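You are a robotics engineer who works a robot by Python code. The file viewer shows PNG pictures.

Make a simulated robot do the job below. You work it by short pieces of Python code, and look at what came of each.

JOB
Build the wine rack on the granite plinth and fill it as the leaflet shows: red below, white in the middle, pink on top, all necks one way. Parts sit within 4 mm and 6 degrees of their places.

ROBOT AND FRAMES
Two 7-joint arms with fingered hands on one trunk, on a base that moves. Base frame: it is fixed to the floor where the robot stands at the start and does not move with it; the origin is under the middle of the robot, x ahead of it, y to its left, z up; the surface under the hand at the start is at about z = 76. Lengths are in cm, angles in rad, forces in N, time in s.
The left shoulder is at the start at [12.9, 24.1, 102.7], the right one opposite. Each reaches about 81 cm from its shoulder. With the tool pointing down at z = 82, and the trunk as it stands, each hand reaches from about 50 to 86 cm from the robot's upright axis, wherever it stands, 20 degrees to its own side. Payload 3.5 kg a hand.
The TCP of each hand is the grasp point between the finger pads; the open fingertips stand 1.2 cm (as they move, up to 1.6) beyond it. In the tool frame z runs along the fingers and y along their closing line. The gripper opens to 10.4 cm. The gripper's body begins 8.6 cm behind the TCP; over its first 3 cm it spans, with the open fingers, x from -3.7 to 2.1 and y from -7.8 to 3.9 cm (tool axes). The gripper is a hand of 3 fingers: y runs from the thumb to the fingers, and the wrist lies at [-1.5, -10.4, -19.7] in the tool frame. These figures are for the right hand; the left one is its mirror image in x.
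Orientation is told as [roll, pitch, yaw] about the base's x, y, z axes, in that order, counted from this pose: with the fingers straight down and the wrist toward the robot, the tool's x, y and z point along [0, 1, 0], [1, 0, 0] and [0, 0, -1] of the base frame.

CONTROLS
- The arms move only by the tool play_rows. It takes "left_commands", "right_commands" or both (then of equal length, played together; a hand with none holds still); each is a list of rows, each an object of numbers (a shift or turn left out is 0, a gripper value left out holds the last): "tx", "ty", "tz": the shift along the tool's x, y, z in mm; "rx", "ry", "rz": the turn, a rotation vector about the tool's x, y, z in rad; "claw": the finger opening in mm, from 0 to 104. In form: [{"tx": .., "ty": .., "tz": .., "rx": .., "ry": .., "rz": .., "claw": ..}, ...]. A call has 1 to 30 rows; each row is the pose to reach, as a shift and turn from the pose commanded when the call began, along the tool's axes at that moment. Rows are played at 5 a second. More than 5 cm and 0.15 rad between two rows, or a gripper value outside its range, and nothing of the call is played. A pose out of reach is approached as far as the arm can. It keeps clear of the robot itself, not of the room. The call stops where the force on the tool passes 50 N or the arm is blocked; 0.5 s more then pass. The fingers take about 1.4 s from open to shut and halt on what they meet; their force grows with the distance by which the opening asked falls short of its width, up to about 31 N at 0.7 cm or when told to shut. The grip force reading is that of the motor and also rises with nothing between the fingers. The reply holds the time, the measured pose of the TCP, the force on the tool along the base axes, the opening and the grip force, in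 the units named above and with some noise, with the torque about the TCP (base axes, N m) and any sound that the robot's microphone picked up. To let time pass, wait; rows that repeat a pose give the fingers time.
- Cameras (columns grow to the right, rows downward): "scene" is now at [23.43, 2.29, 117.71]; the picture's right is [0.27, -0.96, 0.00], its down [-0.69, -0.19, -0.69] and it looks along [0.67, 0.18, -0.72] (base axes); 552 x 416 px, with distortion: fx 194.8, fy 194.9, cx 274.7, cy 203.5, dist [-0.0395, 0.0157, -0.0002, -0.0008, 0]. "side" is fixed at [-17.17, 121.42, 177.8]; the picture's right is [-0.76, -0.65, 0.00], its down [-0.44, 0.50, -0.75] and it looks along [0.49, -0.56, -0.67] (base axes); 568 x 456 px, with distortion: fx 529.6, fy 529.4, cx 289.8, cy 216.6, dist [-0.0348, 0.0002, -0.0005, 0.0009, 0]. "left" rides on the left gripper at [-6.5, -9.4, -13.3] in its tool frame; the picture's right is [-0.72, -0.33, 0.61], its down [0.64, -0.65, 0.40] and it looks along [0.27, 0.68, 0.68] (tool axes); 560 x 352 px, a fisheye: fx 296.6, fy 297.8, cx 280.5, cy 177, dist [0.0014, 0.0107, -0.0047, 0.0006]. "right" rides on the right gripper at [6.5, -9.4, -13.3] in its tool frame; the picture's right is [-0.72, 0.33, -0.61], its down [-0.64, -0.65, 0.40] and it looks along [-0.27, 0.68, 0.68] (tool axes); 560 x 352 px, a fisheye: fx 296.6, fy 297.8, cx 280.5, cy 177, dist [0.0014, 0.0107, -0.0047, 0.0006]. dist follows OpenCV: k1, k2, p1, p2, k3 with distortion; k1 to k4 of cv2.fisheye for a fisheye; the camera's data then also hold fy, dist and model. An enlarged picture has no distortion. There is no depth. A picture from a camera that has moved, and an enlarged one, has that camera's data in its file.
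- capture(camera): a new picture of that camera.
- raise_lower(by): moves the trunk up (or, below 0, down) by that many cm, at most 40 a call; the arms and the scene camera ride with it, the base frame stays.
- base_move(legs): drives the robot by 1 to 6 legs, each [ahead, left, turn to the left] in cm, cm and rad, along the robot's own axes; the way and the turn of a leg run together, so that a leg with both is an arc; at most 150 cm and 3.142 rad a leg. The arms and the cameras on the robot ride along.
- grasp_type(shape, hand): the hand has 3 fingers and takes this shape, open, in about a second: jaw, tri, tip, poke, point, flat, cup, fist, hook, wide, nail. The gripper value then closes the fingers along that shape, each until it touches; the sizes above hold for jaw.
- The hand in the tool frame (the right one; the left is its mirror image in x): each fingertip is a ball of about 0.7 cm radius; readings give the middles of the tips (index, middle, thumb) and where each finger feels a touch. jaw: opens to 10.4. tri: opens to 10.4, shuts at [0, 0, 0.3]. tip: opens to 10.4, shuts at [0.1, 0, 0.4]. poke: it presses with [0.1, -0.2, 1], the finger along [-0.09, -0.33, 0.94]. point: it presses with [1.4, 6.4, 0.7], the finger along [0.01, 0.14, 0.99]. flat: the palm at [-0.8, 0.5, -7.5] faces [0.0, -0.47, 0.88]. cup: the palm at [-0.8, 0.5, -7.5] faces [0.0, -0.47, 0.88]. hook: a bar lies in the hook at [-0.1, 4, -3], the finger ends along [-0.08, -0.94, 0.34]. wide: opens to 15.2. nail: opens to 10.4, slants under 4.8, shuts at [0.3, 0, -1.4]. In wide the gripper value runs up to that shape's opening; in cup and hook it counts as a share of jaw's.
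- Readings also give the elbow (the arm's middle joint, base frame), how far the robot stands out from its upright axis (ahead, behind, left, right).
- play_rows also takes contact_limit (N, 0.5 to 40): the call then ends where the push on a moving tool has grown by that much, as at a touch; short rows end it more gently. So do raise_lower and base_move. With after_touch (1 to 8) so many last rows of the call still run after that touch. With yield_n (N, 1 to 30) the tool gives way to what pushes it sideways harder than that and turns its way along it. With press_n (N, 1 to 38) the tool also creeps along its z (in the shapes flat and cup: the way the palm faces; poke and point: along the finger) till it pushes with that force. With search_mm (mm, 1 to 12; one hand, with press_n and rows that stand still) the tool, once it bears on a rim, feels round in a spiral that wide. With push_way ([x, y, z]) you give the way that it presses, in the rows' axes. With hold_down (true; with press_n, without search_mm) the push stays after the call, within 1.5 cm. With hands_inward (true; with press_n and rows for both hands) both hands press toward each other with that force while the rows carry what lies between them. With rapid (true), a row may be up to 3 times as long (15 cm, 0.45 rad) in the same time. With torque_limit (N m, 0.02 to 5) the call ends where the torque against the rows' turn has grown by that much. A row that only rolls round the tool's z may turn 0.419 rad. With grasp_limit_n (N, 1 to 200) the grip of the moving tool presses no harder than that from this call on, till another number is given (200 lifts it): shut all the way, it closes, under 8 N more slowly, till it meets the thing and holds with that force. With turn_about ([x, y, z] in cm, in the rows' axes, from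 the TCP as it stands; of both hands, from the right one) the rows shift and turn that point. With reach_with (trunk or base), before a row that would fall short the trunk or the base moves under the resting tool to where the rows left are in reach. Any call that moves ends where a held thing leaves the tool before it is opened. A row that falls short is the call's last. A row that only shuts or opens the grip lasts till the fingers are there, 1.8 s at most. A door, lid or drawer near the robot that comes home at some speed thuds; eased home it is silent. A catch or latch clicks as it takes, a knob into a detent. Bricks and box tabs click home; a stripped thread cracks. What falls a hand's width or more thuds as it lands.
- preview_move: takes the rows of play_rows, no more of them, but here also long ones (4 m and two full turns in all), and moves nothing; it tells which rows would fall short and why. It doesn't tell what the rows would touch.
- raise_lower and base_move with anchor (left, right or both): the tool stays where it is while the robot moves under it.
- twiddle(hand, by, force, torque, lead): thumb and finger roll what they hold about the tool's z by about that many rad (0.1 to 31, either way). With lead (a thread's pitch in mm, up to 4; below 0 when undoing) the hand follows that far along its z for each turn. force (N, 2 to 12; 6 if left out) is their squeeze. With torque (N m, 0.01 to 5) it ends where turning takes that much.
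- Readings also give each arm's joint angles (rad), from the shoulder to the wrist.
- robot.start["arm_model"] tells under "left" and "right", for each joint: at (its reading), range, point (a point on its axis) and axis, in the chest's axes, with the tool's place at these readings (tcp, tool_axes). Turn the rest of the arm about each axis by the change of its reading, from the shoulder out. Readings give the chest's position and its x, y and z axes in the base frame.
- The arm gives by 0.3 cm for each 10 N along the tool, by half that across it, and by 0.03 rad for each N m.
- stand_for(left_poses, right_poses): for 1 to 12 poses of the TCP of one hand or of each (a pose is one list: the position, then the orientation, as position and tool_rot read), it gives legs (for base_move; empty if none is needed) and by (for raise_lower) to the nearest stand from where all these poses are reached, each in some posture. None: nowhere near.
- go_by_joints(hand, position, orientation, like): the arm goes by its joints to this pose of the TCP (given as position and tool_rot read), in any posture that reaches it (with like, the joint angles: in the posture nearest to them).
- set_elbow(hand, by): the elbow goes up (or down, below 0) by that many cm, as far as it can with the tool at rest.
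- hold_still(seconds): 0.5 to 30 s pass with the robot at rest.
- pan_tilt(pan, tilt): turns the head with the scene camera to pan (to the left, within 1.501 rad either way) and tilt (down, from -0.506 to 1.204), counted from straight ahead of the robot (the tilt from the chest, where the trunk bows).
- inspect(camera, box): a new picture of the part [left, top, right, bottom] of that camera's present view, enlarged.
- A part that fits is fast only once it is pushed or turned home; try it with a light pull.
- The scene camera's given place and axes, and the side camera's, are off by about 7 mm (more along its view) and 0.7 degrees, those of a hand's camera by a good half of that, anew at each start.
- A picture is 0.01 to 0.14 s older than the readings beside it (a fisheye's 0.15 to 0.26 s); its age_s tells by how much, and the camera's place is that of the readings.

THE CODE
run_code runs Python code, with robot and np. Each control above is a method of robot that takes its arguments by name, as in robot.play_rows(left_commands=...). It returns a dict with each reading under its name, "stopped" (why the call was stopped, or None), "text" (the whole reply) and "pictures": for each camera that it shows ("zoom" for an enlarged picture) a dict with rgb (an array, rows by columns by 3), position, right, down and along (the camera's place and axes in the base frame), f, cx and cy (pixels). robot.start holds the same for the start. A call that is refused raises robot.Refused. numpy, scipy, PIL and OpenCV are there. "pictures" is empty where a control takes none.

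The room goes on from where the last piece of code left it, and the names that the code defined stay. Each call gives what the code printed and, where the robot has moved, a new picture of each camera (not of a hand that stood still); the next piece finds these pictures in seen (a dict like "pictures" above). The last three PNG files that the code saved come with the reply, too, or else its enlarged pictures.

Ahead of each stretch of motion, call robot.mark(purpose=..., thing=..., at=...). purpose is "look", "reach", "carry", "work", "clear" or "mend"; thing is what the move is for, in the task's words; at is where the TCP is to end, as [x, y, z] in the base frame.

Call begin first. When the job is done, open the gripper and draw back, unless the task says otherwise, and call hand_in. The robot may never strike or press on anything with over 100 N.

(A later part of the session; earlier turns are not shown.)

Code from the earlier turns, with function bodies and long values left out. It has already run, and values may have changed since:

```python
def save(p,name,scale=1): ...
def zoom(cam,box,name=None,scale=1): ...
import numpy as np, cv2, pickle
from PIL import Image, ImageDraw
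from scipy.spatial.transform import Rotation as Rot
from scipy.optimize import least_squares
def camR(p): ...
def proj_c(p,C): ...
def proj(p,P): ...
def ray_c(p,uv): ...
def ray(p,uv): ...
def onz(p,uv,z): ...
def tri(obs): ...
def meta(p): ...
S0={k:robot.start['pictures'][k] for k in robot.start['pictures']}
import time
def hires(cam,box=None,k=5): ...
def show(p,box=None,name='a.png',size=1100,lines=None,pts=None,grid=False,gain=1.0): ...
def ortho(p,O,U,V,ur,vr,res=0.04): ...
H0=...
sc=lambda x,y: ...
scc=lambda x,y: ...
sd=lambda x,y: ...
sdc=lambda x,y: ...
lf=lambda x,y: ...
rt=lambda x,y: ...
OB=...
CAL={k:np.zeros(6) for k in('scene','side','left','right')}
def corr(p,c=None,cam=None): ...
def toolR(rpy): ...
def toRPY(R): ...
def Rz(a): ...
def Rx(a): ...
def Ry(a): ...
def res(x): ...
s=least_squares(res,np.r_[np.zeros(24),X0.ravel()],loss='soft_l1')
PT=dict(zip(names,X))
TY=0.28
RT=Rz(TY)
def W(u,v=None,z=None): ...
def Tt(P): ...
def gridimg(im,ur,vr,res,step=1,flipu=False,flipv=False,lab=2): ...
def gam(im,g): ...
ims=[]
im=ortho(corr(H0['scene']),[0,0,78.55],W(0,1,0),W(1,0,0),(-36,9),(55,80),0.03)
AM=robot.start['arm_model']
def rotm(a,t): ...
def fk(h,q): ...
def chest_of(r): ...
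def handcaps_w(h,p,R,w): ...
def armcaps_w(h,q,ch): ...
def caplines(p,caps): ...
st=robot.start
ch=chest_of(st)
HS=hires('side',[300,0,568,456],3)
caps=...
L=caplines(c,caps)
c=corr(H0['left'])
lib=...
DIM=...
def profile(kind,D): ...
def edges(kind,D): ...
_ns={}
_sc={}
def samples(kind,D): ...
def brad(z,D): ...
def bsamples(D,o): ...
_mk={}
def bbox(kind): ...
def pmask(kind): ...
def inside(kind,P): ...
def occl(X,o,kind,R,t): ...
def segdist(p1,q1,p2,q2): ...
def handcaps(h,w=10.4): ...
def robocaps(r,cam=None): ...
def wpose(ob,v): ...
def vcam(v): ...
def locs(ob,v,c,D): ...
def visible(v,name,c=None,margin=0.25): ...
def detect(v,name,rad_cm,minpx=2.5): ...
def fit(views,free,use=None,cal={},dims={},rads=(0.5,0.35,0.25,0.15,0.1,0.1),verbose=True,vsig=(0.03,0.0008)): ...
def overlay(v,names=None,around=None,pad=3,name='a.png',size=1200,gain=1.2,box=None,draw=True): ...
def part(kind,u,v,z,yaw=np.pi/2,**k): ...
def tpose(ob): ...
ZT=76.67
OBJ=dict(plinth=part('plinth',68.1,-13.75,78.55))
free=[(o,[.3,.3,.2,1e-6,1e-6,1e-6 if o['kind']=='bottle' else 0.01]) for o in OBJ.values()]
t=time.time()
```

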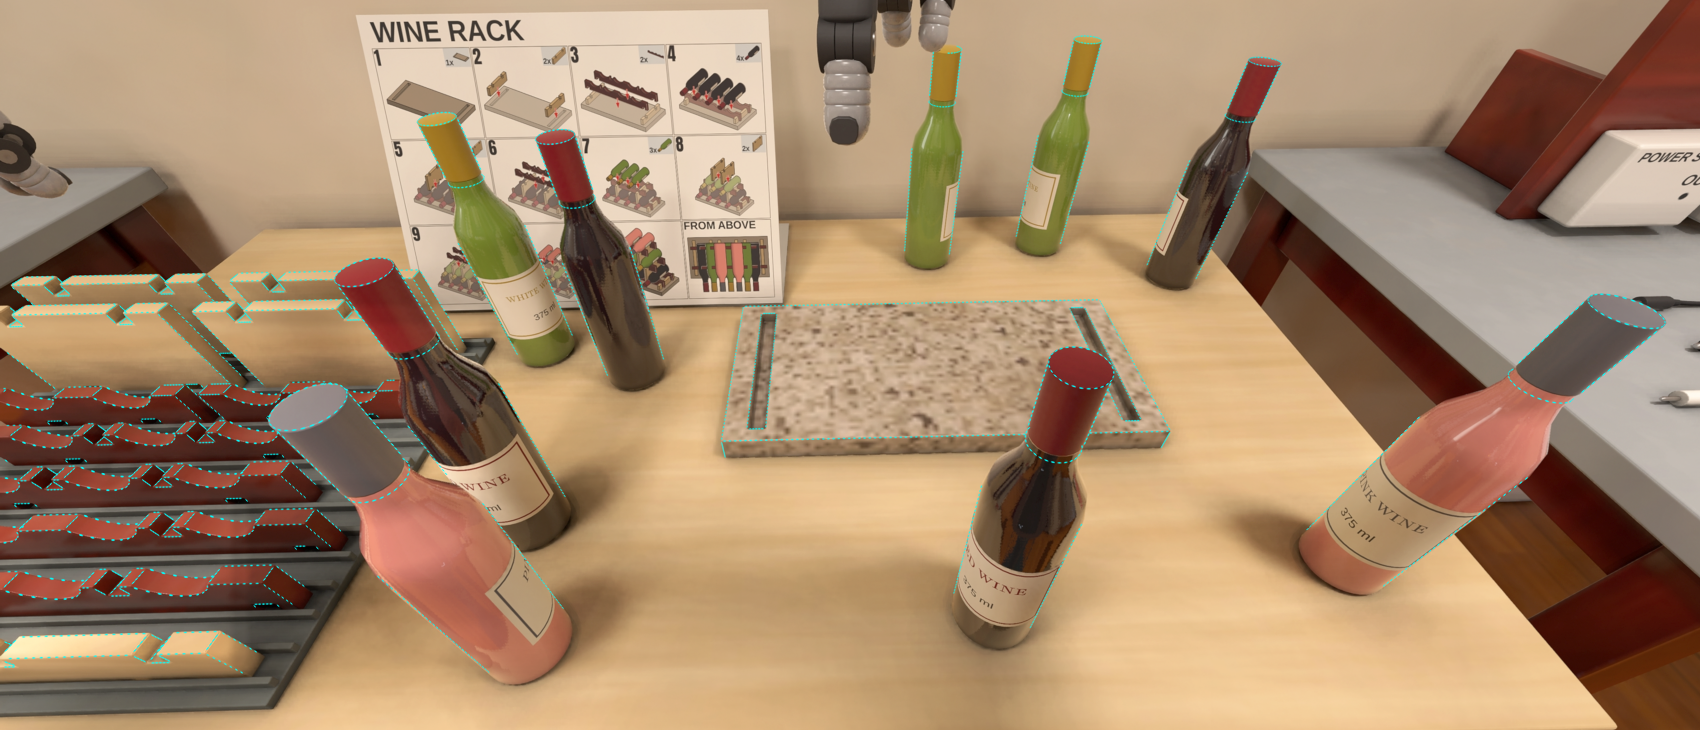

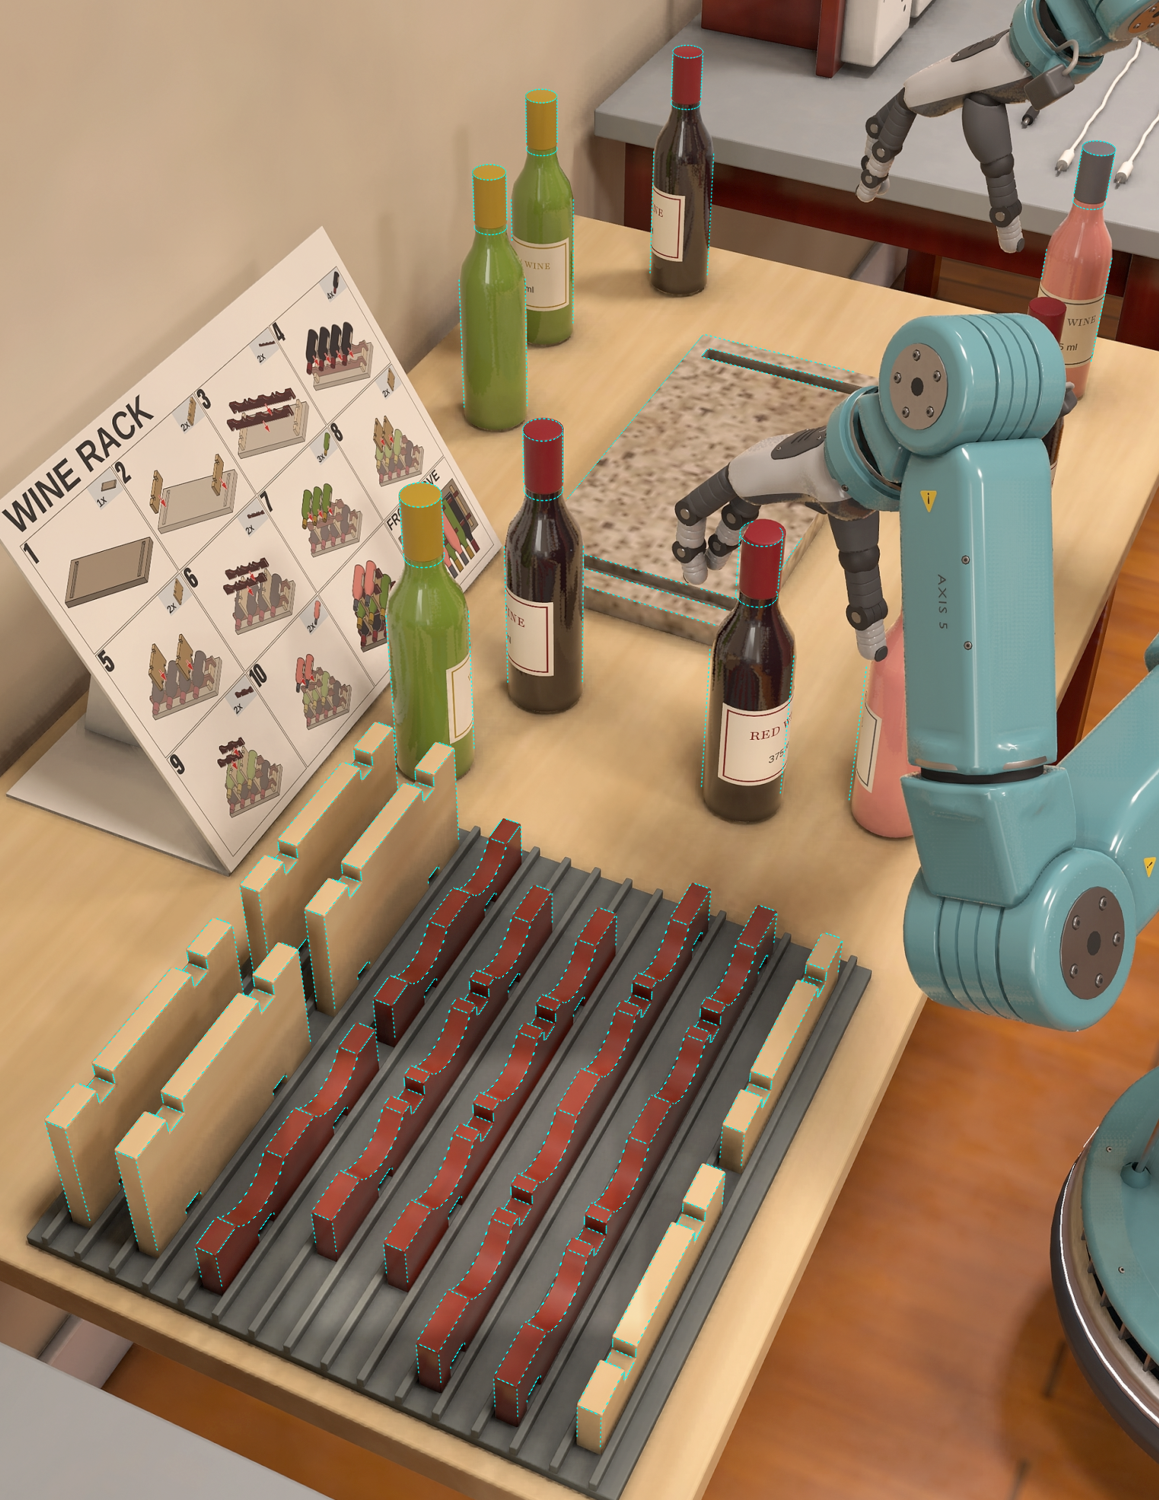

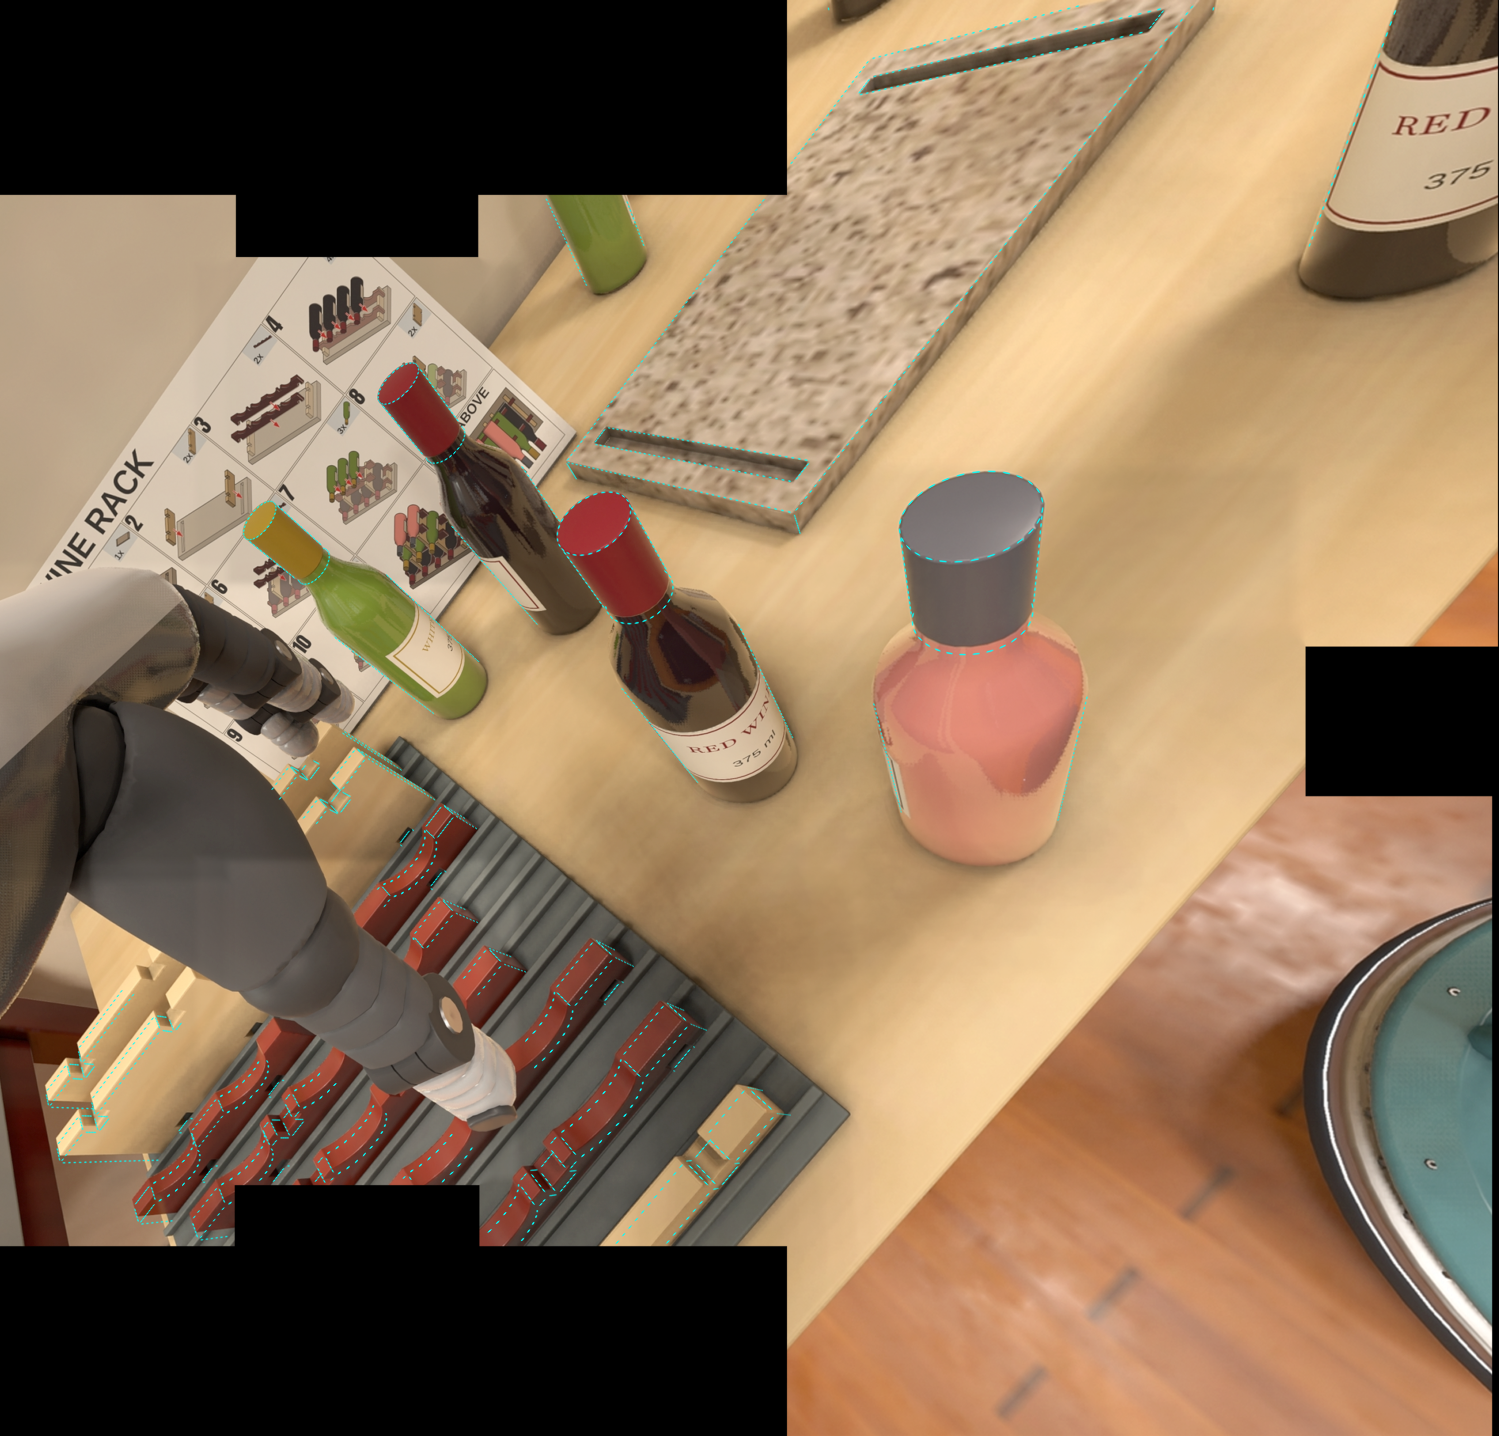

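```python
DIM['ch']=4.5
import copy
trayn=['F1','F2','L1','L2','M1','M2','S1','S2','B1','B2','B3','B4']
v=H0['left'];CAL['left']=s.x[12:18].copy();v['dv']=np.zeros(6)
fit([v],[],use=trayn,cal={'left':(0.3,0.005)},rads=(0.5,0.35,0.25,0.15,0.1));print(CAL['left'])
overlay(v,name='a.png',size=1500)
fit(list(H0.values()),free,cal={k:(0.2,0.004) for k in CAL},dims={k:0.1 for k in DIM if k not in('gd','PH')},rads=(0.5,0.5,0.35,0.35,0.25,0.25,0.15,0.1,0.1))
print({k:round(v,3) for k,v in DIM.items()});print(CAL)
for n,o in OBJ.items(): print(n,tpose(o))
overlay(v,name='b.png',size=1500)
```

```text
left0 F1:43/80 0.35 L1:60/156 0.43 L2:24/93 0.62 M1:33/79 0.33 M2:69/158 0.32 S1:45/106 0.69 S2:31/130 0.52 B1:92/111 0.47 B2:19/98 0.58 B3:66/92 0.29 B4:15/69 0.48
[ 0.569 -0.089  0.332  0.001 -0.012  0.017]
scene0 plinth:422/423 0.15 F1:102/103 0.35 L1:162/162 0.15 L2:190/190 0.12 M1:212/215 0.14 M2:203/205 0.13 S1:113/116 0.14 S2:134/134 0.12 B1:129/129 0.25 B2:154/157 0.28 B3:124/124 0.20 B4:142/143 0.27 W1:137/139 0.34 W2:118/122 0.36 W3:132/138 0.38 R1:136/139 0.29 R2:117/118 0.29 R3:138/139 0.20 R4:137/138 0.19 P1:137/138 0.34 P2:137/138 0.13
side0 plinth:253/254 0.13 F1:148/148 0.31 F2:151/151 0.25 L1:360/360 0.15 L2:359/360 0.14 M1:289/290 0.10 M2:290/290 0.12 S1:180/181 0.15 S2:180/181 0.12 B1:200/201 0.23 B2:202/203 0.13 B3:176/178 0.13 B4:180/185 0.17 W1:137/138 0.25 W2:137/138 0.34 W3:117/117 0.14 R1:133/139 0.32 R2:61/135 0.59 R4:138/139 0.32 P1:4/33 0.48 P2:108/108 0.15
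left0 plinth:181/391 0.37 F1:50/80 0.41 L1:57/158 0.17 L2:24/95 0.33 M1:29/74 0.39 M2:67/167 0.27 S1:64/95 0.47 S2:33/119 0.50 B1:94/109 0.35 B2:21/100 0.47 B3:47/62 0.33 B4:21/71 0.49 W1:92/139 0.53 W2:23/29 0.54 R1:67/121 0.30 R2:133/139 0.31 R3:25/25 0.07 P1:136/138 0.12
right0 plinth:351/366 0.14 B1:20/21 0.15 B3:55/57 0.17 W1:99/101 0.16 W2:137/138 0.33 W3:95/96 0.24 R1:136/138 0.17 R2:32/33 0.24 R3:67/69 0.17 P1:7/17 0.07 P2:124/124 0.22
{'t': 1.374, 'Lf': 16.919, 'Hf': 4.361, 'Hr': 4.067, 'Hb': 9.732, 'a': 4.779, 'nw': 1.514, 'nd': 1.237, 'p': 8.461, 'nwr': 1.629, 'ndr': 1.176, 'LL': 37.611, 'LM': 28.295, 'LS': 17.809, 'cw': 2.557, 'cd': 1.465, 'PL': 39.747, 'PW': 19.814, 'PH': 2.4, 'gl': 17.039, 'gw': 1.685, 'gd': 1.2, 'br': 2.871, 'cr': 1.379, 'bh': 23.808, 'ch': 4.476}
{'scene': array([ 0.164, -0.171,  0.458,  0.002,  0.006,  0.013]), 'side': array([-0.224,  0.051,  0.118, -0.002,  0.002, -0.011]), 'left': array([ 0.203, -0.411,  0.124, -0.006, -0.003,  0.011]), 'right': array([-0.285,  0.38 ,  0.163,  0.008, -0.008,  0.001])}
plinth [ 68.12  -13.765  78.264  -0.     -0.     90.17 ]
F1 [39.983 43.663 76.535 -0.     0.    90.175]
F2 [39.902 63.636 76.648 -0.    -0.    90.108]
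L1 [44.653 53.617 76.808  0.     0.    90.122]
L2 [49.332 53.633 76.8    0.     0.    90.13 ]
M1 [54.008 53.641 76.799  0.     0.    90.166]
M2 [58.69  53.647 76.792 -0.    -0.    90.164]
S1 [63.398 43.707 76.782 -0.     0.    90.197]
S2 [63.349 63.611 76.772 -0.    -0.    90.13 ]
B1 [68.065 43.714 76.709 -0.    -0.    90.147]
B2 [68.006 63.633 76.713 -0.    -0.    90.128]
B3 [72.731 43.731 76.696 -0.     0.    90.059]
B4 [72.688 63.641 76.698 -0.    -0.    90.086]
W1 [ 73.748  27.077  76.069  -0.     -0.    -16.043]
W2 [ 90.984 -15.898  76.001  -0.     -0.    -16.043]
W3 [ 93.559 -30.862  76.018   0.     -0.    -16.043]
R1 [ 69.904  16.547  76.037   0.     -0.    -16.043]
R2 [ 51.888  21.11   75.923   0.      0.    -16.043]
R3 [ 43.035 -15.108  76.097   0.      0.    -16.043]
R4 [ 85.611 -45.291  76.029  -0.     -0.    -16.043]
P1 [ 41.785  18.045  75.826   0.     -0.    -16.043]
P2 [ 46.339 -42.786  76.084  -0.      0.    -16.043]
at 0 s; pictures: a.png, b.png
```

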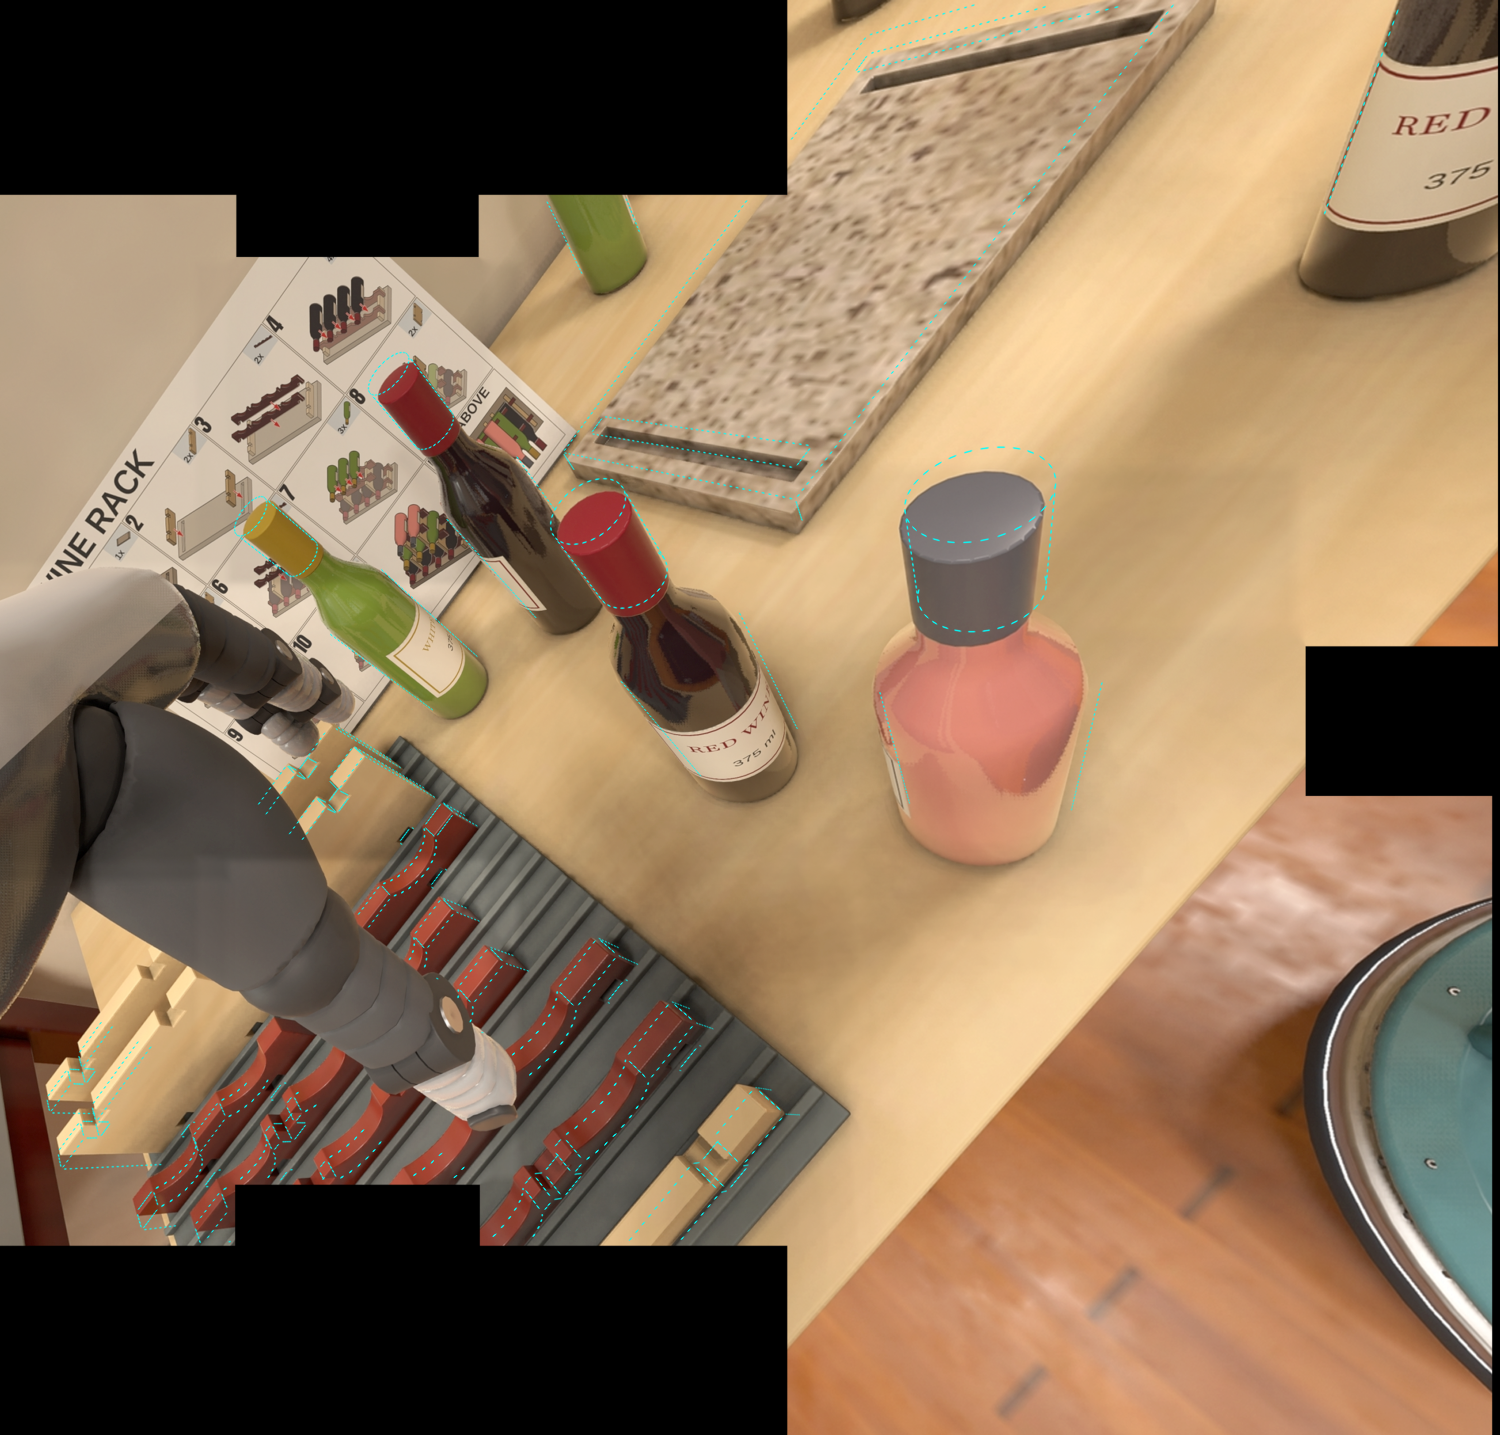

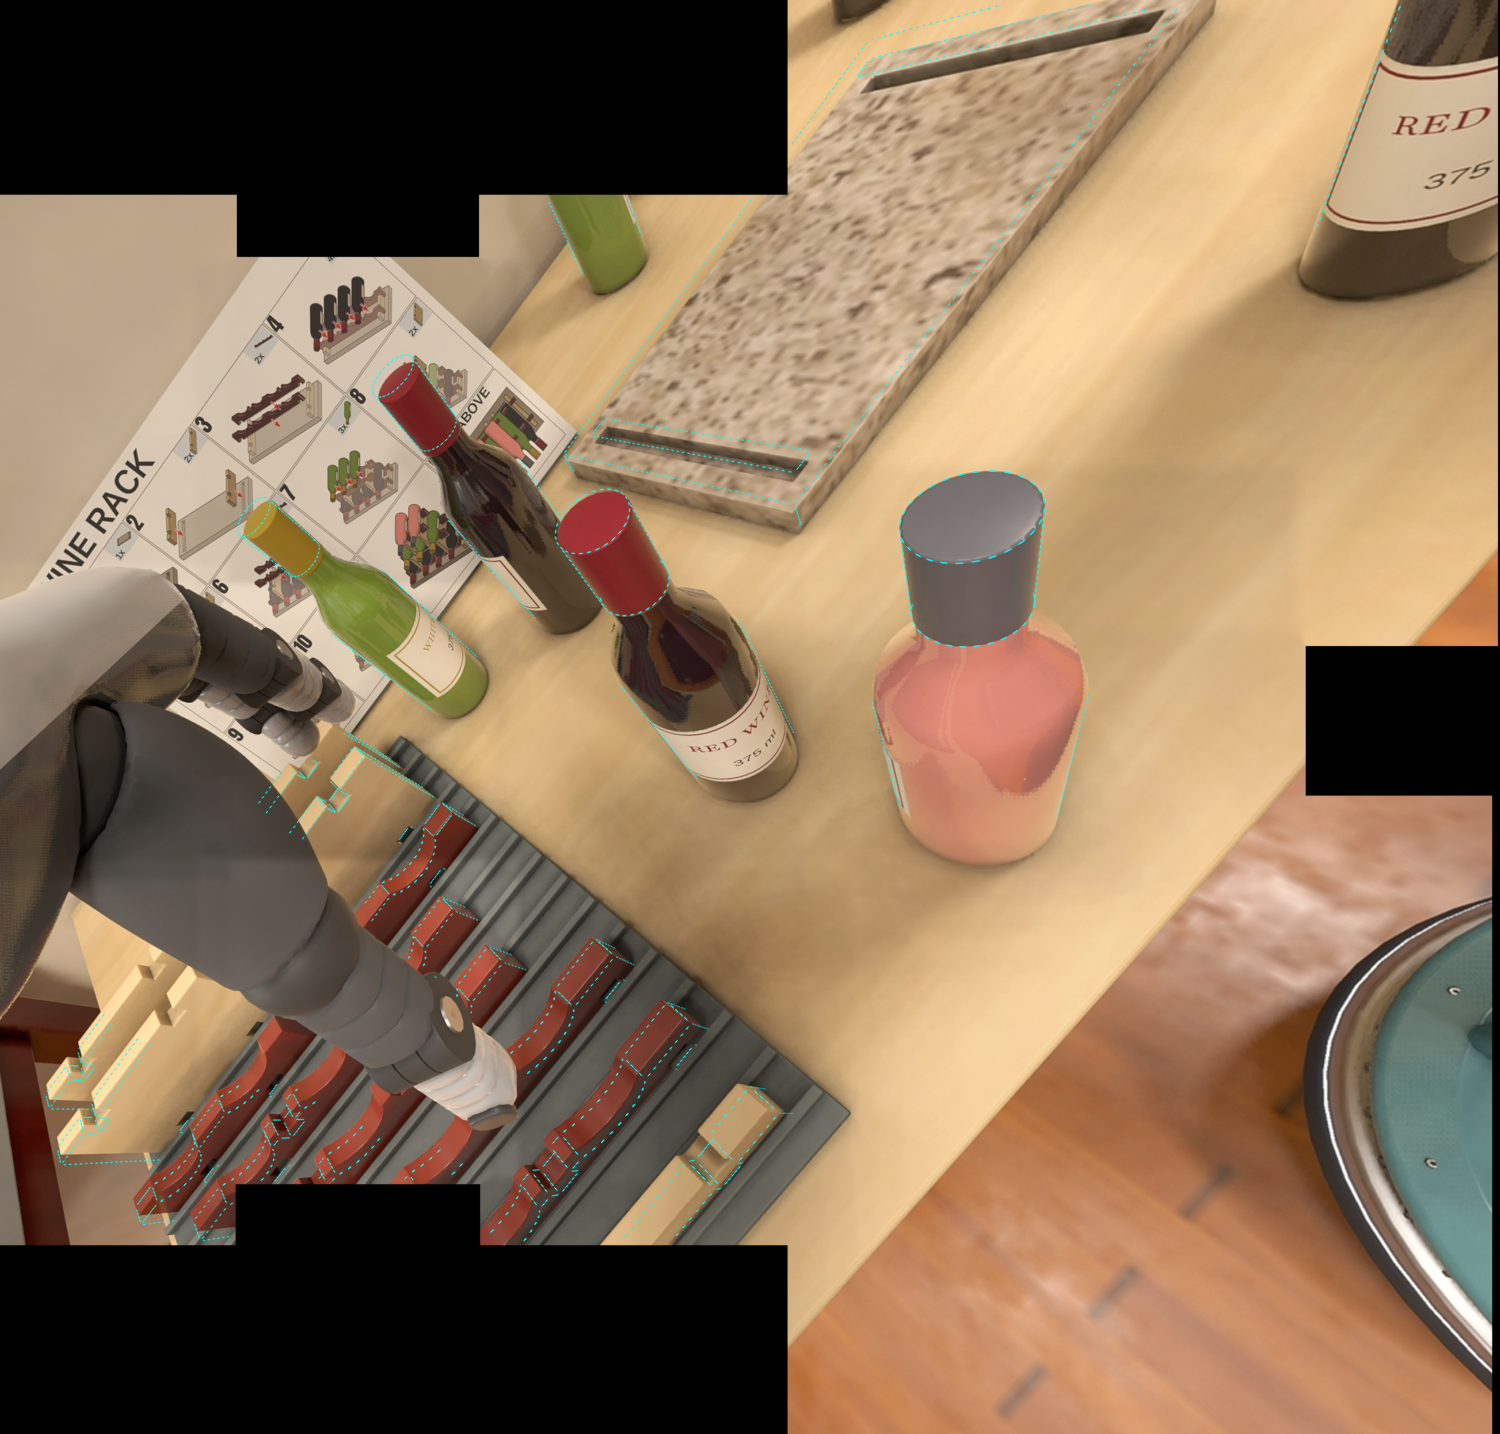

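```python
CAL['left']=s.x[12:18].copy();v=H0['left'];v['dv']=np.zeros(6)
overlay(v,box=[1900,1250,2950,2200],name='a.png',size=1400)
# compare mosaic with the raw fisheye picture
raw=S0['left'];H_,W_=v['rgb'].shape[:2];uu,vv=np.meshgrid(np.arange(1900,2950,0.75),np.arange(1250,2200,0.75))
C=np.c_[(uu.ravel()-v['cx'])/v['f'],(vv.ravel()-v['cy'])/v['f'],np.ones(uu.size)];q=proj_c(raw,C).astype(np.float32).reshape(*uu.shape,2)
Image.fromarray(cv2.remap(raw['rgb'],q[...,0],q[...,1],cv2.INTER_CUBIC)).save('b.png')
for n in('F1RF','F1RB','L1RF','L1RB','L2RF','L2RB'): print(n,proj(vcam(v),PT[n]))
```

```text
F1RF [[2737.88  1931.552]]
F1RB [[2688.401 1883.655]]
L1RF [[2583.891 1777.279]]
L1RB [[2539.444 1741.822]]
L2RF [[2458.068 1660.462]]
L2RB [[2418.039 1631.313]]
at 0 s; pictures: a.png, b.png
```

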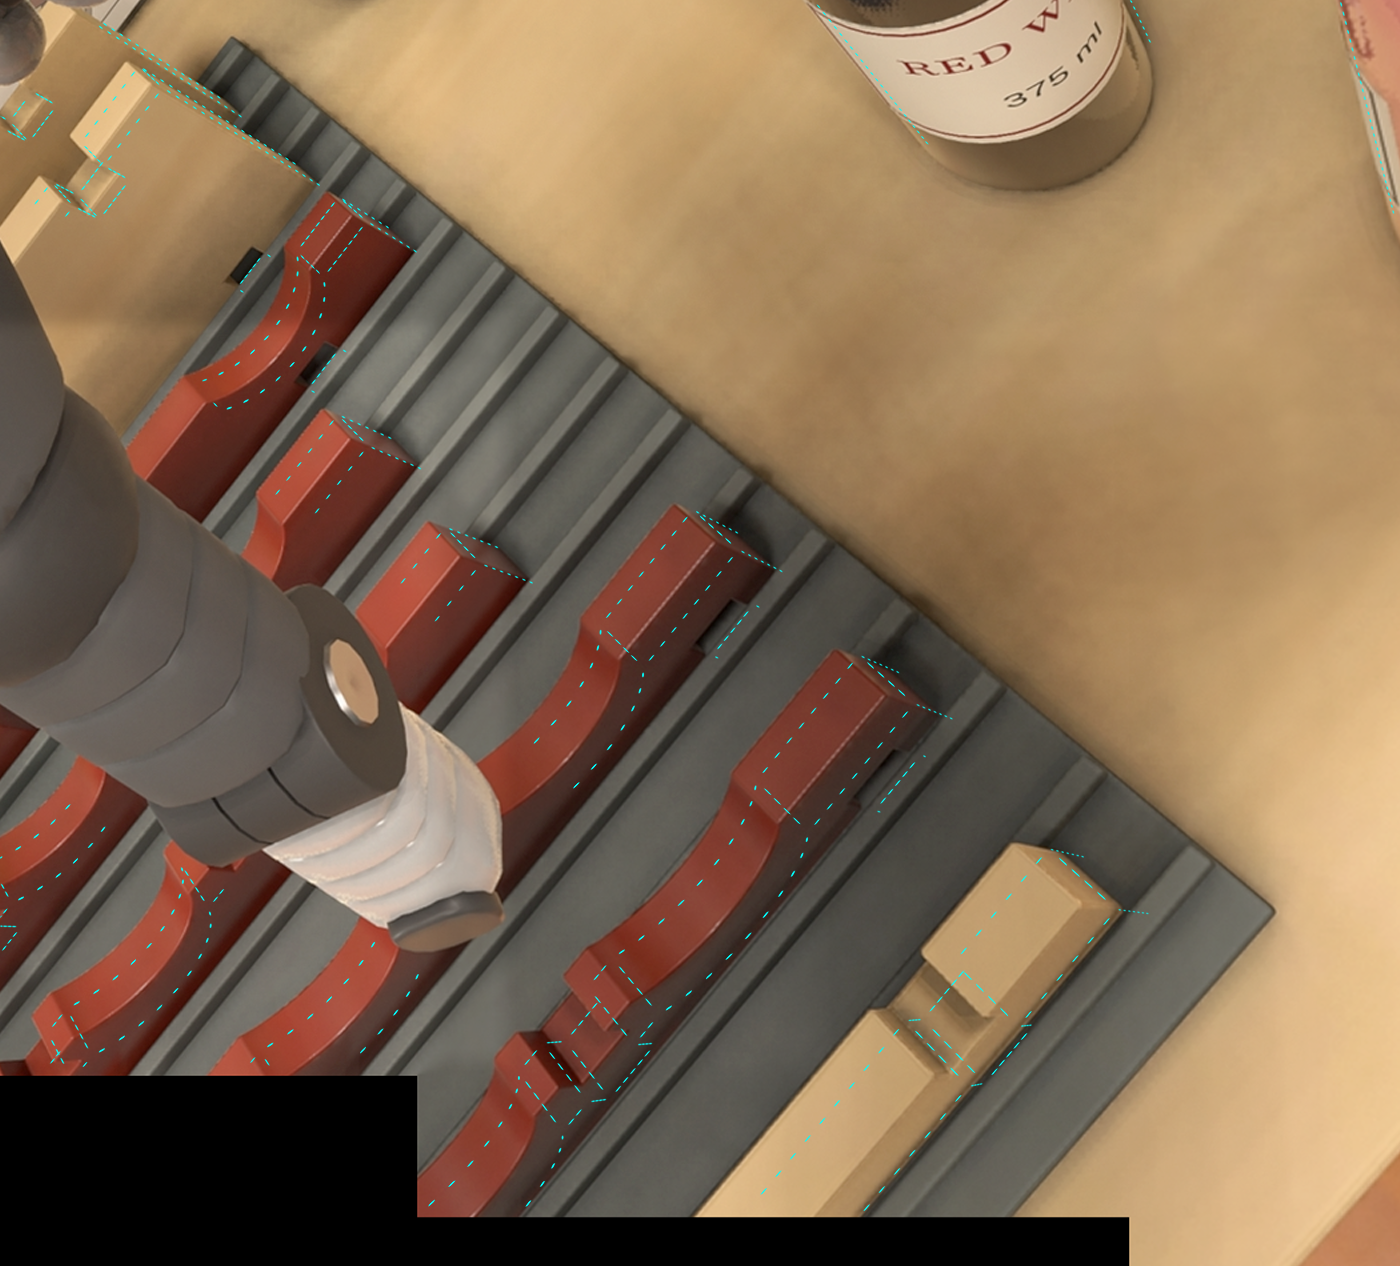

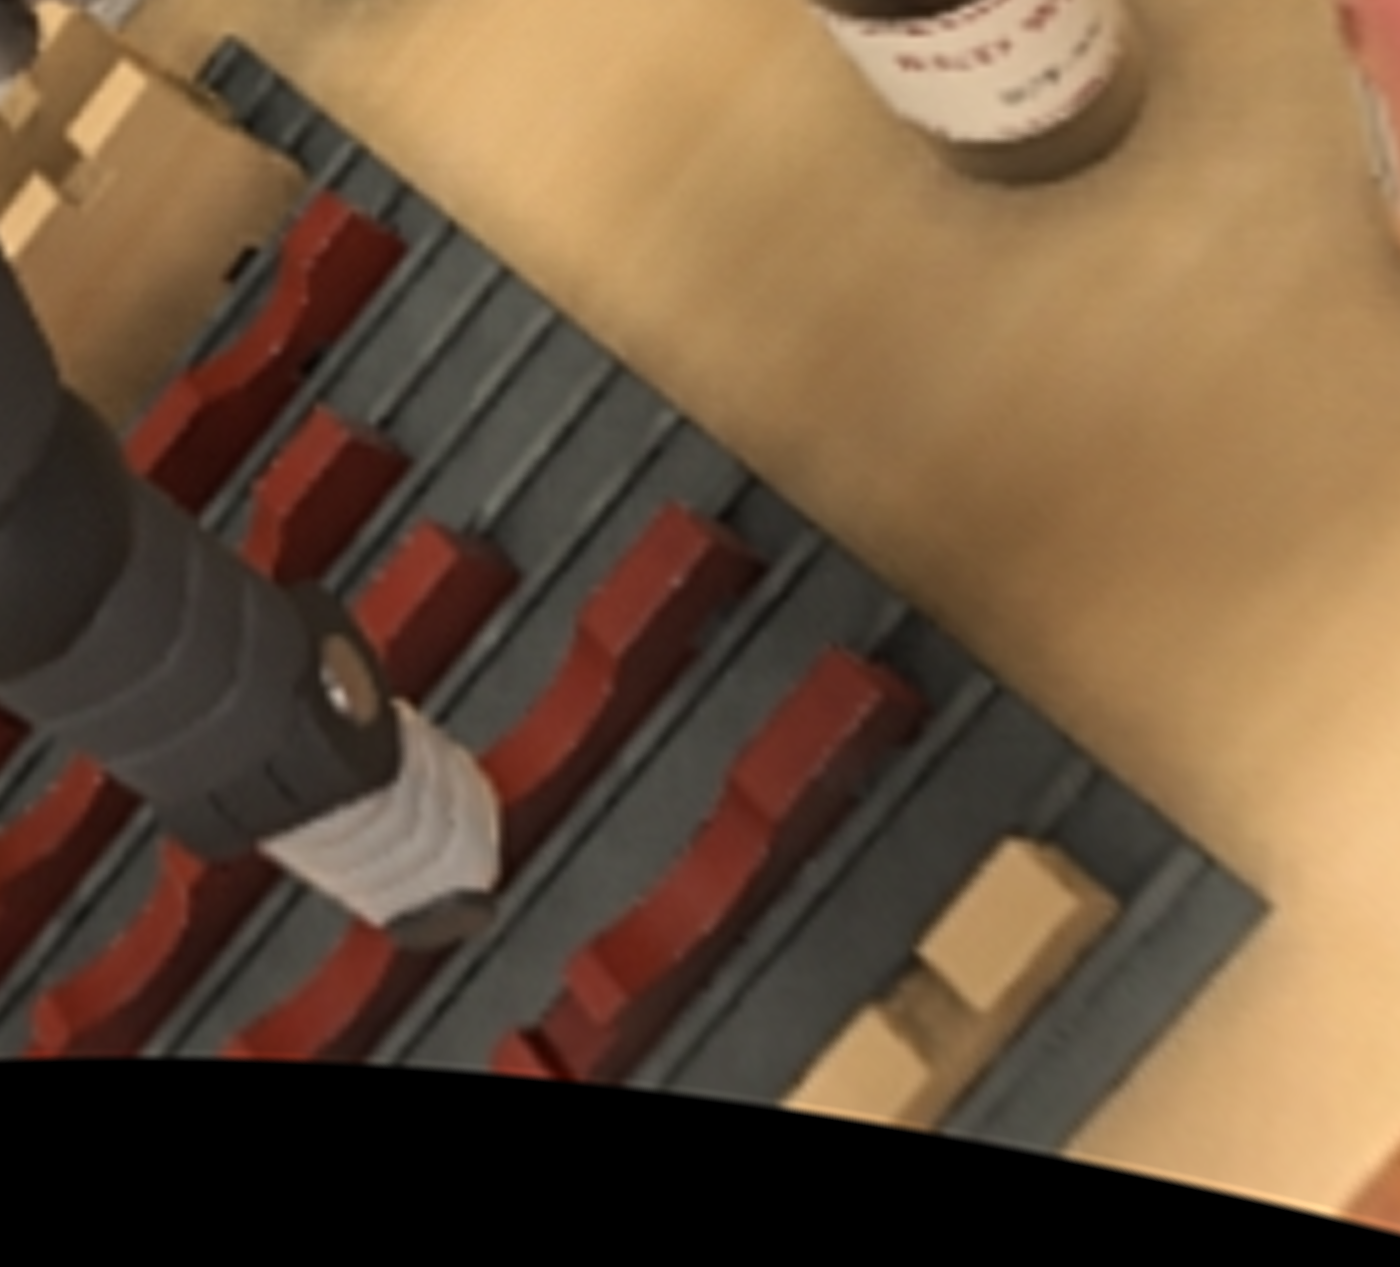

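```python
src=open('lib1.py').read().replace("M=np.array([[s,0,cx-s*t['cx']-x0],[0,s,cy-s*t['cy']-y0]])","M=np.array([[s,0,cx-s*(t['cx']-.5)-x0],[0,s,cy-s*(t['cy']-.5)-y0]])");open('lib1.py','w').write(src);exec(src)
for k,v in H0.items(): v['cx']-=0.45;v['cy']-=0.45
v=H0['left']
pk=dict(F1RB=(1015,843),F1RF=(1081,901),L1RB=(838,650),L1RF=(889,692),L2RB=(677,504),L2RF=(716,538),M1RB=(431,521),M1RF=(463,549))
Xs=[];Us=[]
for n,q in pk.items():
    o=OBJ[n[:2]];lo,hi=bbox(o['kind']);Xs.append(o['t']+o['R']@np.array([lo[0],hi[1] if n[3]=='F' else lo[1],hi[2]]));Us.append(np.array(q)/1.3333+[1900,1250])
for n in('R1','W1','R2'): Xs.append(OBJ[n]['t']+[0,0,DIM['bh']]);Us.append([u for c,u in OB[n] if c=='left'][0])
for n in('PFL','PBL'):
    o=OBJ['plinth'];Xs.append(o['t']+o['R']@np.array([DIM['PL']/2,DIM['PW']/2*(1 if n=='PFL' else -1),0]));Us.append([u for c,u in OB[n] if c=='left'][0])
Xs=np.array(Xs);Us=np.array(Us)
s2=least_squares(lambda x:np.r_[((proj(corr(v,x),Xs)-Us)/2).ravel(),x[:3]/0.4,x[3:]/0.007],np.zeros(6),loss='soft_l1');print(s2.x,(proj(corr(v,s2.x),Xs)-Us).round(1).tolist())
CAL['left']=s2.x.copy();v['dv']=np.zeros(6)
fit(list(H0.values()),free,cal={k:(0.2,0.004) for k in CAL},dims={k:0.1 for k in DIM if k not in('gd','PH')},rads=(0.4,0.35,0.35,0.25,0.25,0.15,0.15,0.1,0.1))
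print({k:round(v,3) for k,v in DIM.items()});print(CAL)
for n,o in OBJ.items(): print(n,tpose(o))
overlay(H0['left'],name='b.png',size=1500)
```

```text
[ 0.167  0.063 -0.501 -0.    -0.009 -0.011] [[3.0, -1.2], [3.0, 0.8], [-1.8, -2.1], [0.1, 2.9], [-2.1, -2.3], [1.9, 2.3], [-1.5, -4.7], [0.1, 1.9], [4.6, -6.9], [0.7, 1.0], [-2.5, 0.9], [-1.8, 7.6], [-0.9, -7.6]]
scene0 plinth:422/423 0.15 F1:102/103 0.32 L1:162/162 0.14 L2:190/190 0.10 M1:213/215 0.13 M2:204/206 0.14 S1:114/116 0.11 S2:133/133 0.12 B1:126/130 0.30 B2:156/159 0.36 B3:123/123 0.24 B4:142/143 0.28 W1:136/139 0.28 W2:118/123 0.35 W3:132/138 0.40 R1:135/139 0.32 R2:118/118 0.29 R3:138/139 0.20 R4:134/138 0.20 P1:137/138 0.26 P2:137/138 0.13
side0 plinth:254/255 0.10 F1:148/149 0.31 F2:151/151 0.26 L1:360/360 0.12 L2:359/360 0.11 M1:290/291 0.09 M2:291/291 0.10 S1:181/181 0.11 S2:180/181 0.12 B1:200/201 0.21 B2:202/203 0.14 B3:177/178 0.16 B4:180/185 0.16 W1:136/138 0.25 W2:137/138 0.32 W3:117/117 0.17 R1:133/139 0.32 R2:121/133 0.31 R4:138/139 0.32 P1:31/32 0.16 P2:106/106 0.17
left0 plinth:415/423 0.15 F1:81/82 0.27 L1:157/158 0.19 L2:102/102 0.16 M1:87/87 0.16 M2:173/178 0.09 S1:93/94 0.06 S2:137/139 0.07 B1:104/106 0.20 B2:119/121 0.22 B3:65/72 0.20 B4:81/81 0.24 W1:136/139 0.23 W2:28/35 0.29 R1:121/121 0.22 R2:139/139 0.23 R3:27/28 0.87 P1:135/138 0.09
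right0 plinth:359/369 0.18 B1:21/21 0.11 B3:55/57 0.17 W1:100/101 0.18 W2:135/138 0.27 W3:95/96 0.25 R1:136/138 0.18 R2:33/33 0.23 R3:66/67 0.22 P1:17/17 0.14 P2:124/124 0.18
{'t': 1.366, 'Lf': 16.9, 'Hf': 4.356, 'Hr': 4.065, 'Hb': 9.706, 'a': 4.778, 'nw': 1.506, 'nd': 1.209, 'p': 8.456, 'nwr': 1.634, 'ndr': 1.18, 'LL': 37.719, 'LM': 28.275, 'LS': 17.826, 'cw': 2.56, 'cd': 1.458, 'PL': 39.716, 'PW': 19.816, 'PH': 2.4, 'gl': 17.051, 'gw': 1.673, 'gd': 1.2, 'br': 2.873, 'cr': 1.385, 'bh': 23.823, 'ch': 4.472}
{'scene': array([ 0.122, -0.162,  0.51 ,  0.002,  0.006,  0.013]), 'side': array([-0.233,  0.094,  0.166, -0.002,  0.002, -0.011]), 'left': array([ 0.24 , -0.198, -0.569, -0.002, -0.007, -0.003]), 'right': array([-0.317,  0.387,  0.172,  0.009, -0.009,  0.001])}
plinth [ 68.148 -13.712  78.245  -0.     -0.     90.187]
F1 [40.024 43.695 76.517 -0.     0.    90.301]
F2 [39.916 63.669 76.648 -0.    -0.    90.094]
L1 [44.672 53.639 76.793  0.     0.    90.144]
L2 [49.348 53.65  76.785  0.     0.    90.14 ]
M1 [54.022 53.67  76.784  0.    -0.    90.167]
M2 [58.7   53.68  76.782 -0.    -0.    90.165]
S1 [63.403 43.736 76.767 -0.     0.    90.141]
S2 [63.352 63.642 76.769 -0.    -0.    90.184]
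B1 [68.068 43.759 76.727 -0.    -0.    90.117]
B2 [68.009 63.667 76.732 -0.    -0.    90.153]
B3 [72.736 43.778 76.716 -0.     0.    90.063]
B4 [72.683 63.68  76.719 -0.    -0.    90.081]
W1 [ 73.757  27.141  76.028  -0.     -0.    -16.043]
W2 [ 90.997 -15.856  75.966  -0.     -0.    -16.043]
W3 [ 93.579 -30.816  75.981   0.     -0.    -16.043]
R1 [ 69.912  16.593  76.003   0.     -0.    -16.043]
R2 [ 51.74   20.975  76.028   0.      0.    -16.043]
R3 [ 43.037 -15.051  76.066   0.      0.    -16.043]
R4 [ 85.632 -45.231  75.989  -0.     -0.    -16.043]
P1 [ 41.522  17.791  76.04    0.     -0.    -16.043]
P2 [ 46.367 -42.709  76.043  -0.      0.    -16.043]
at 0 s; pictures: b.png
```

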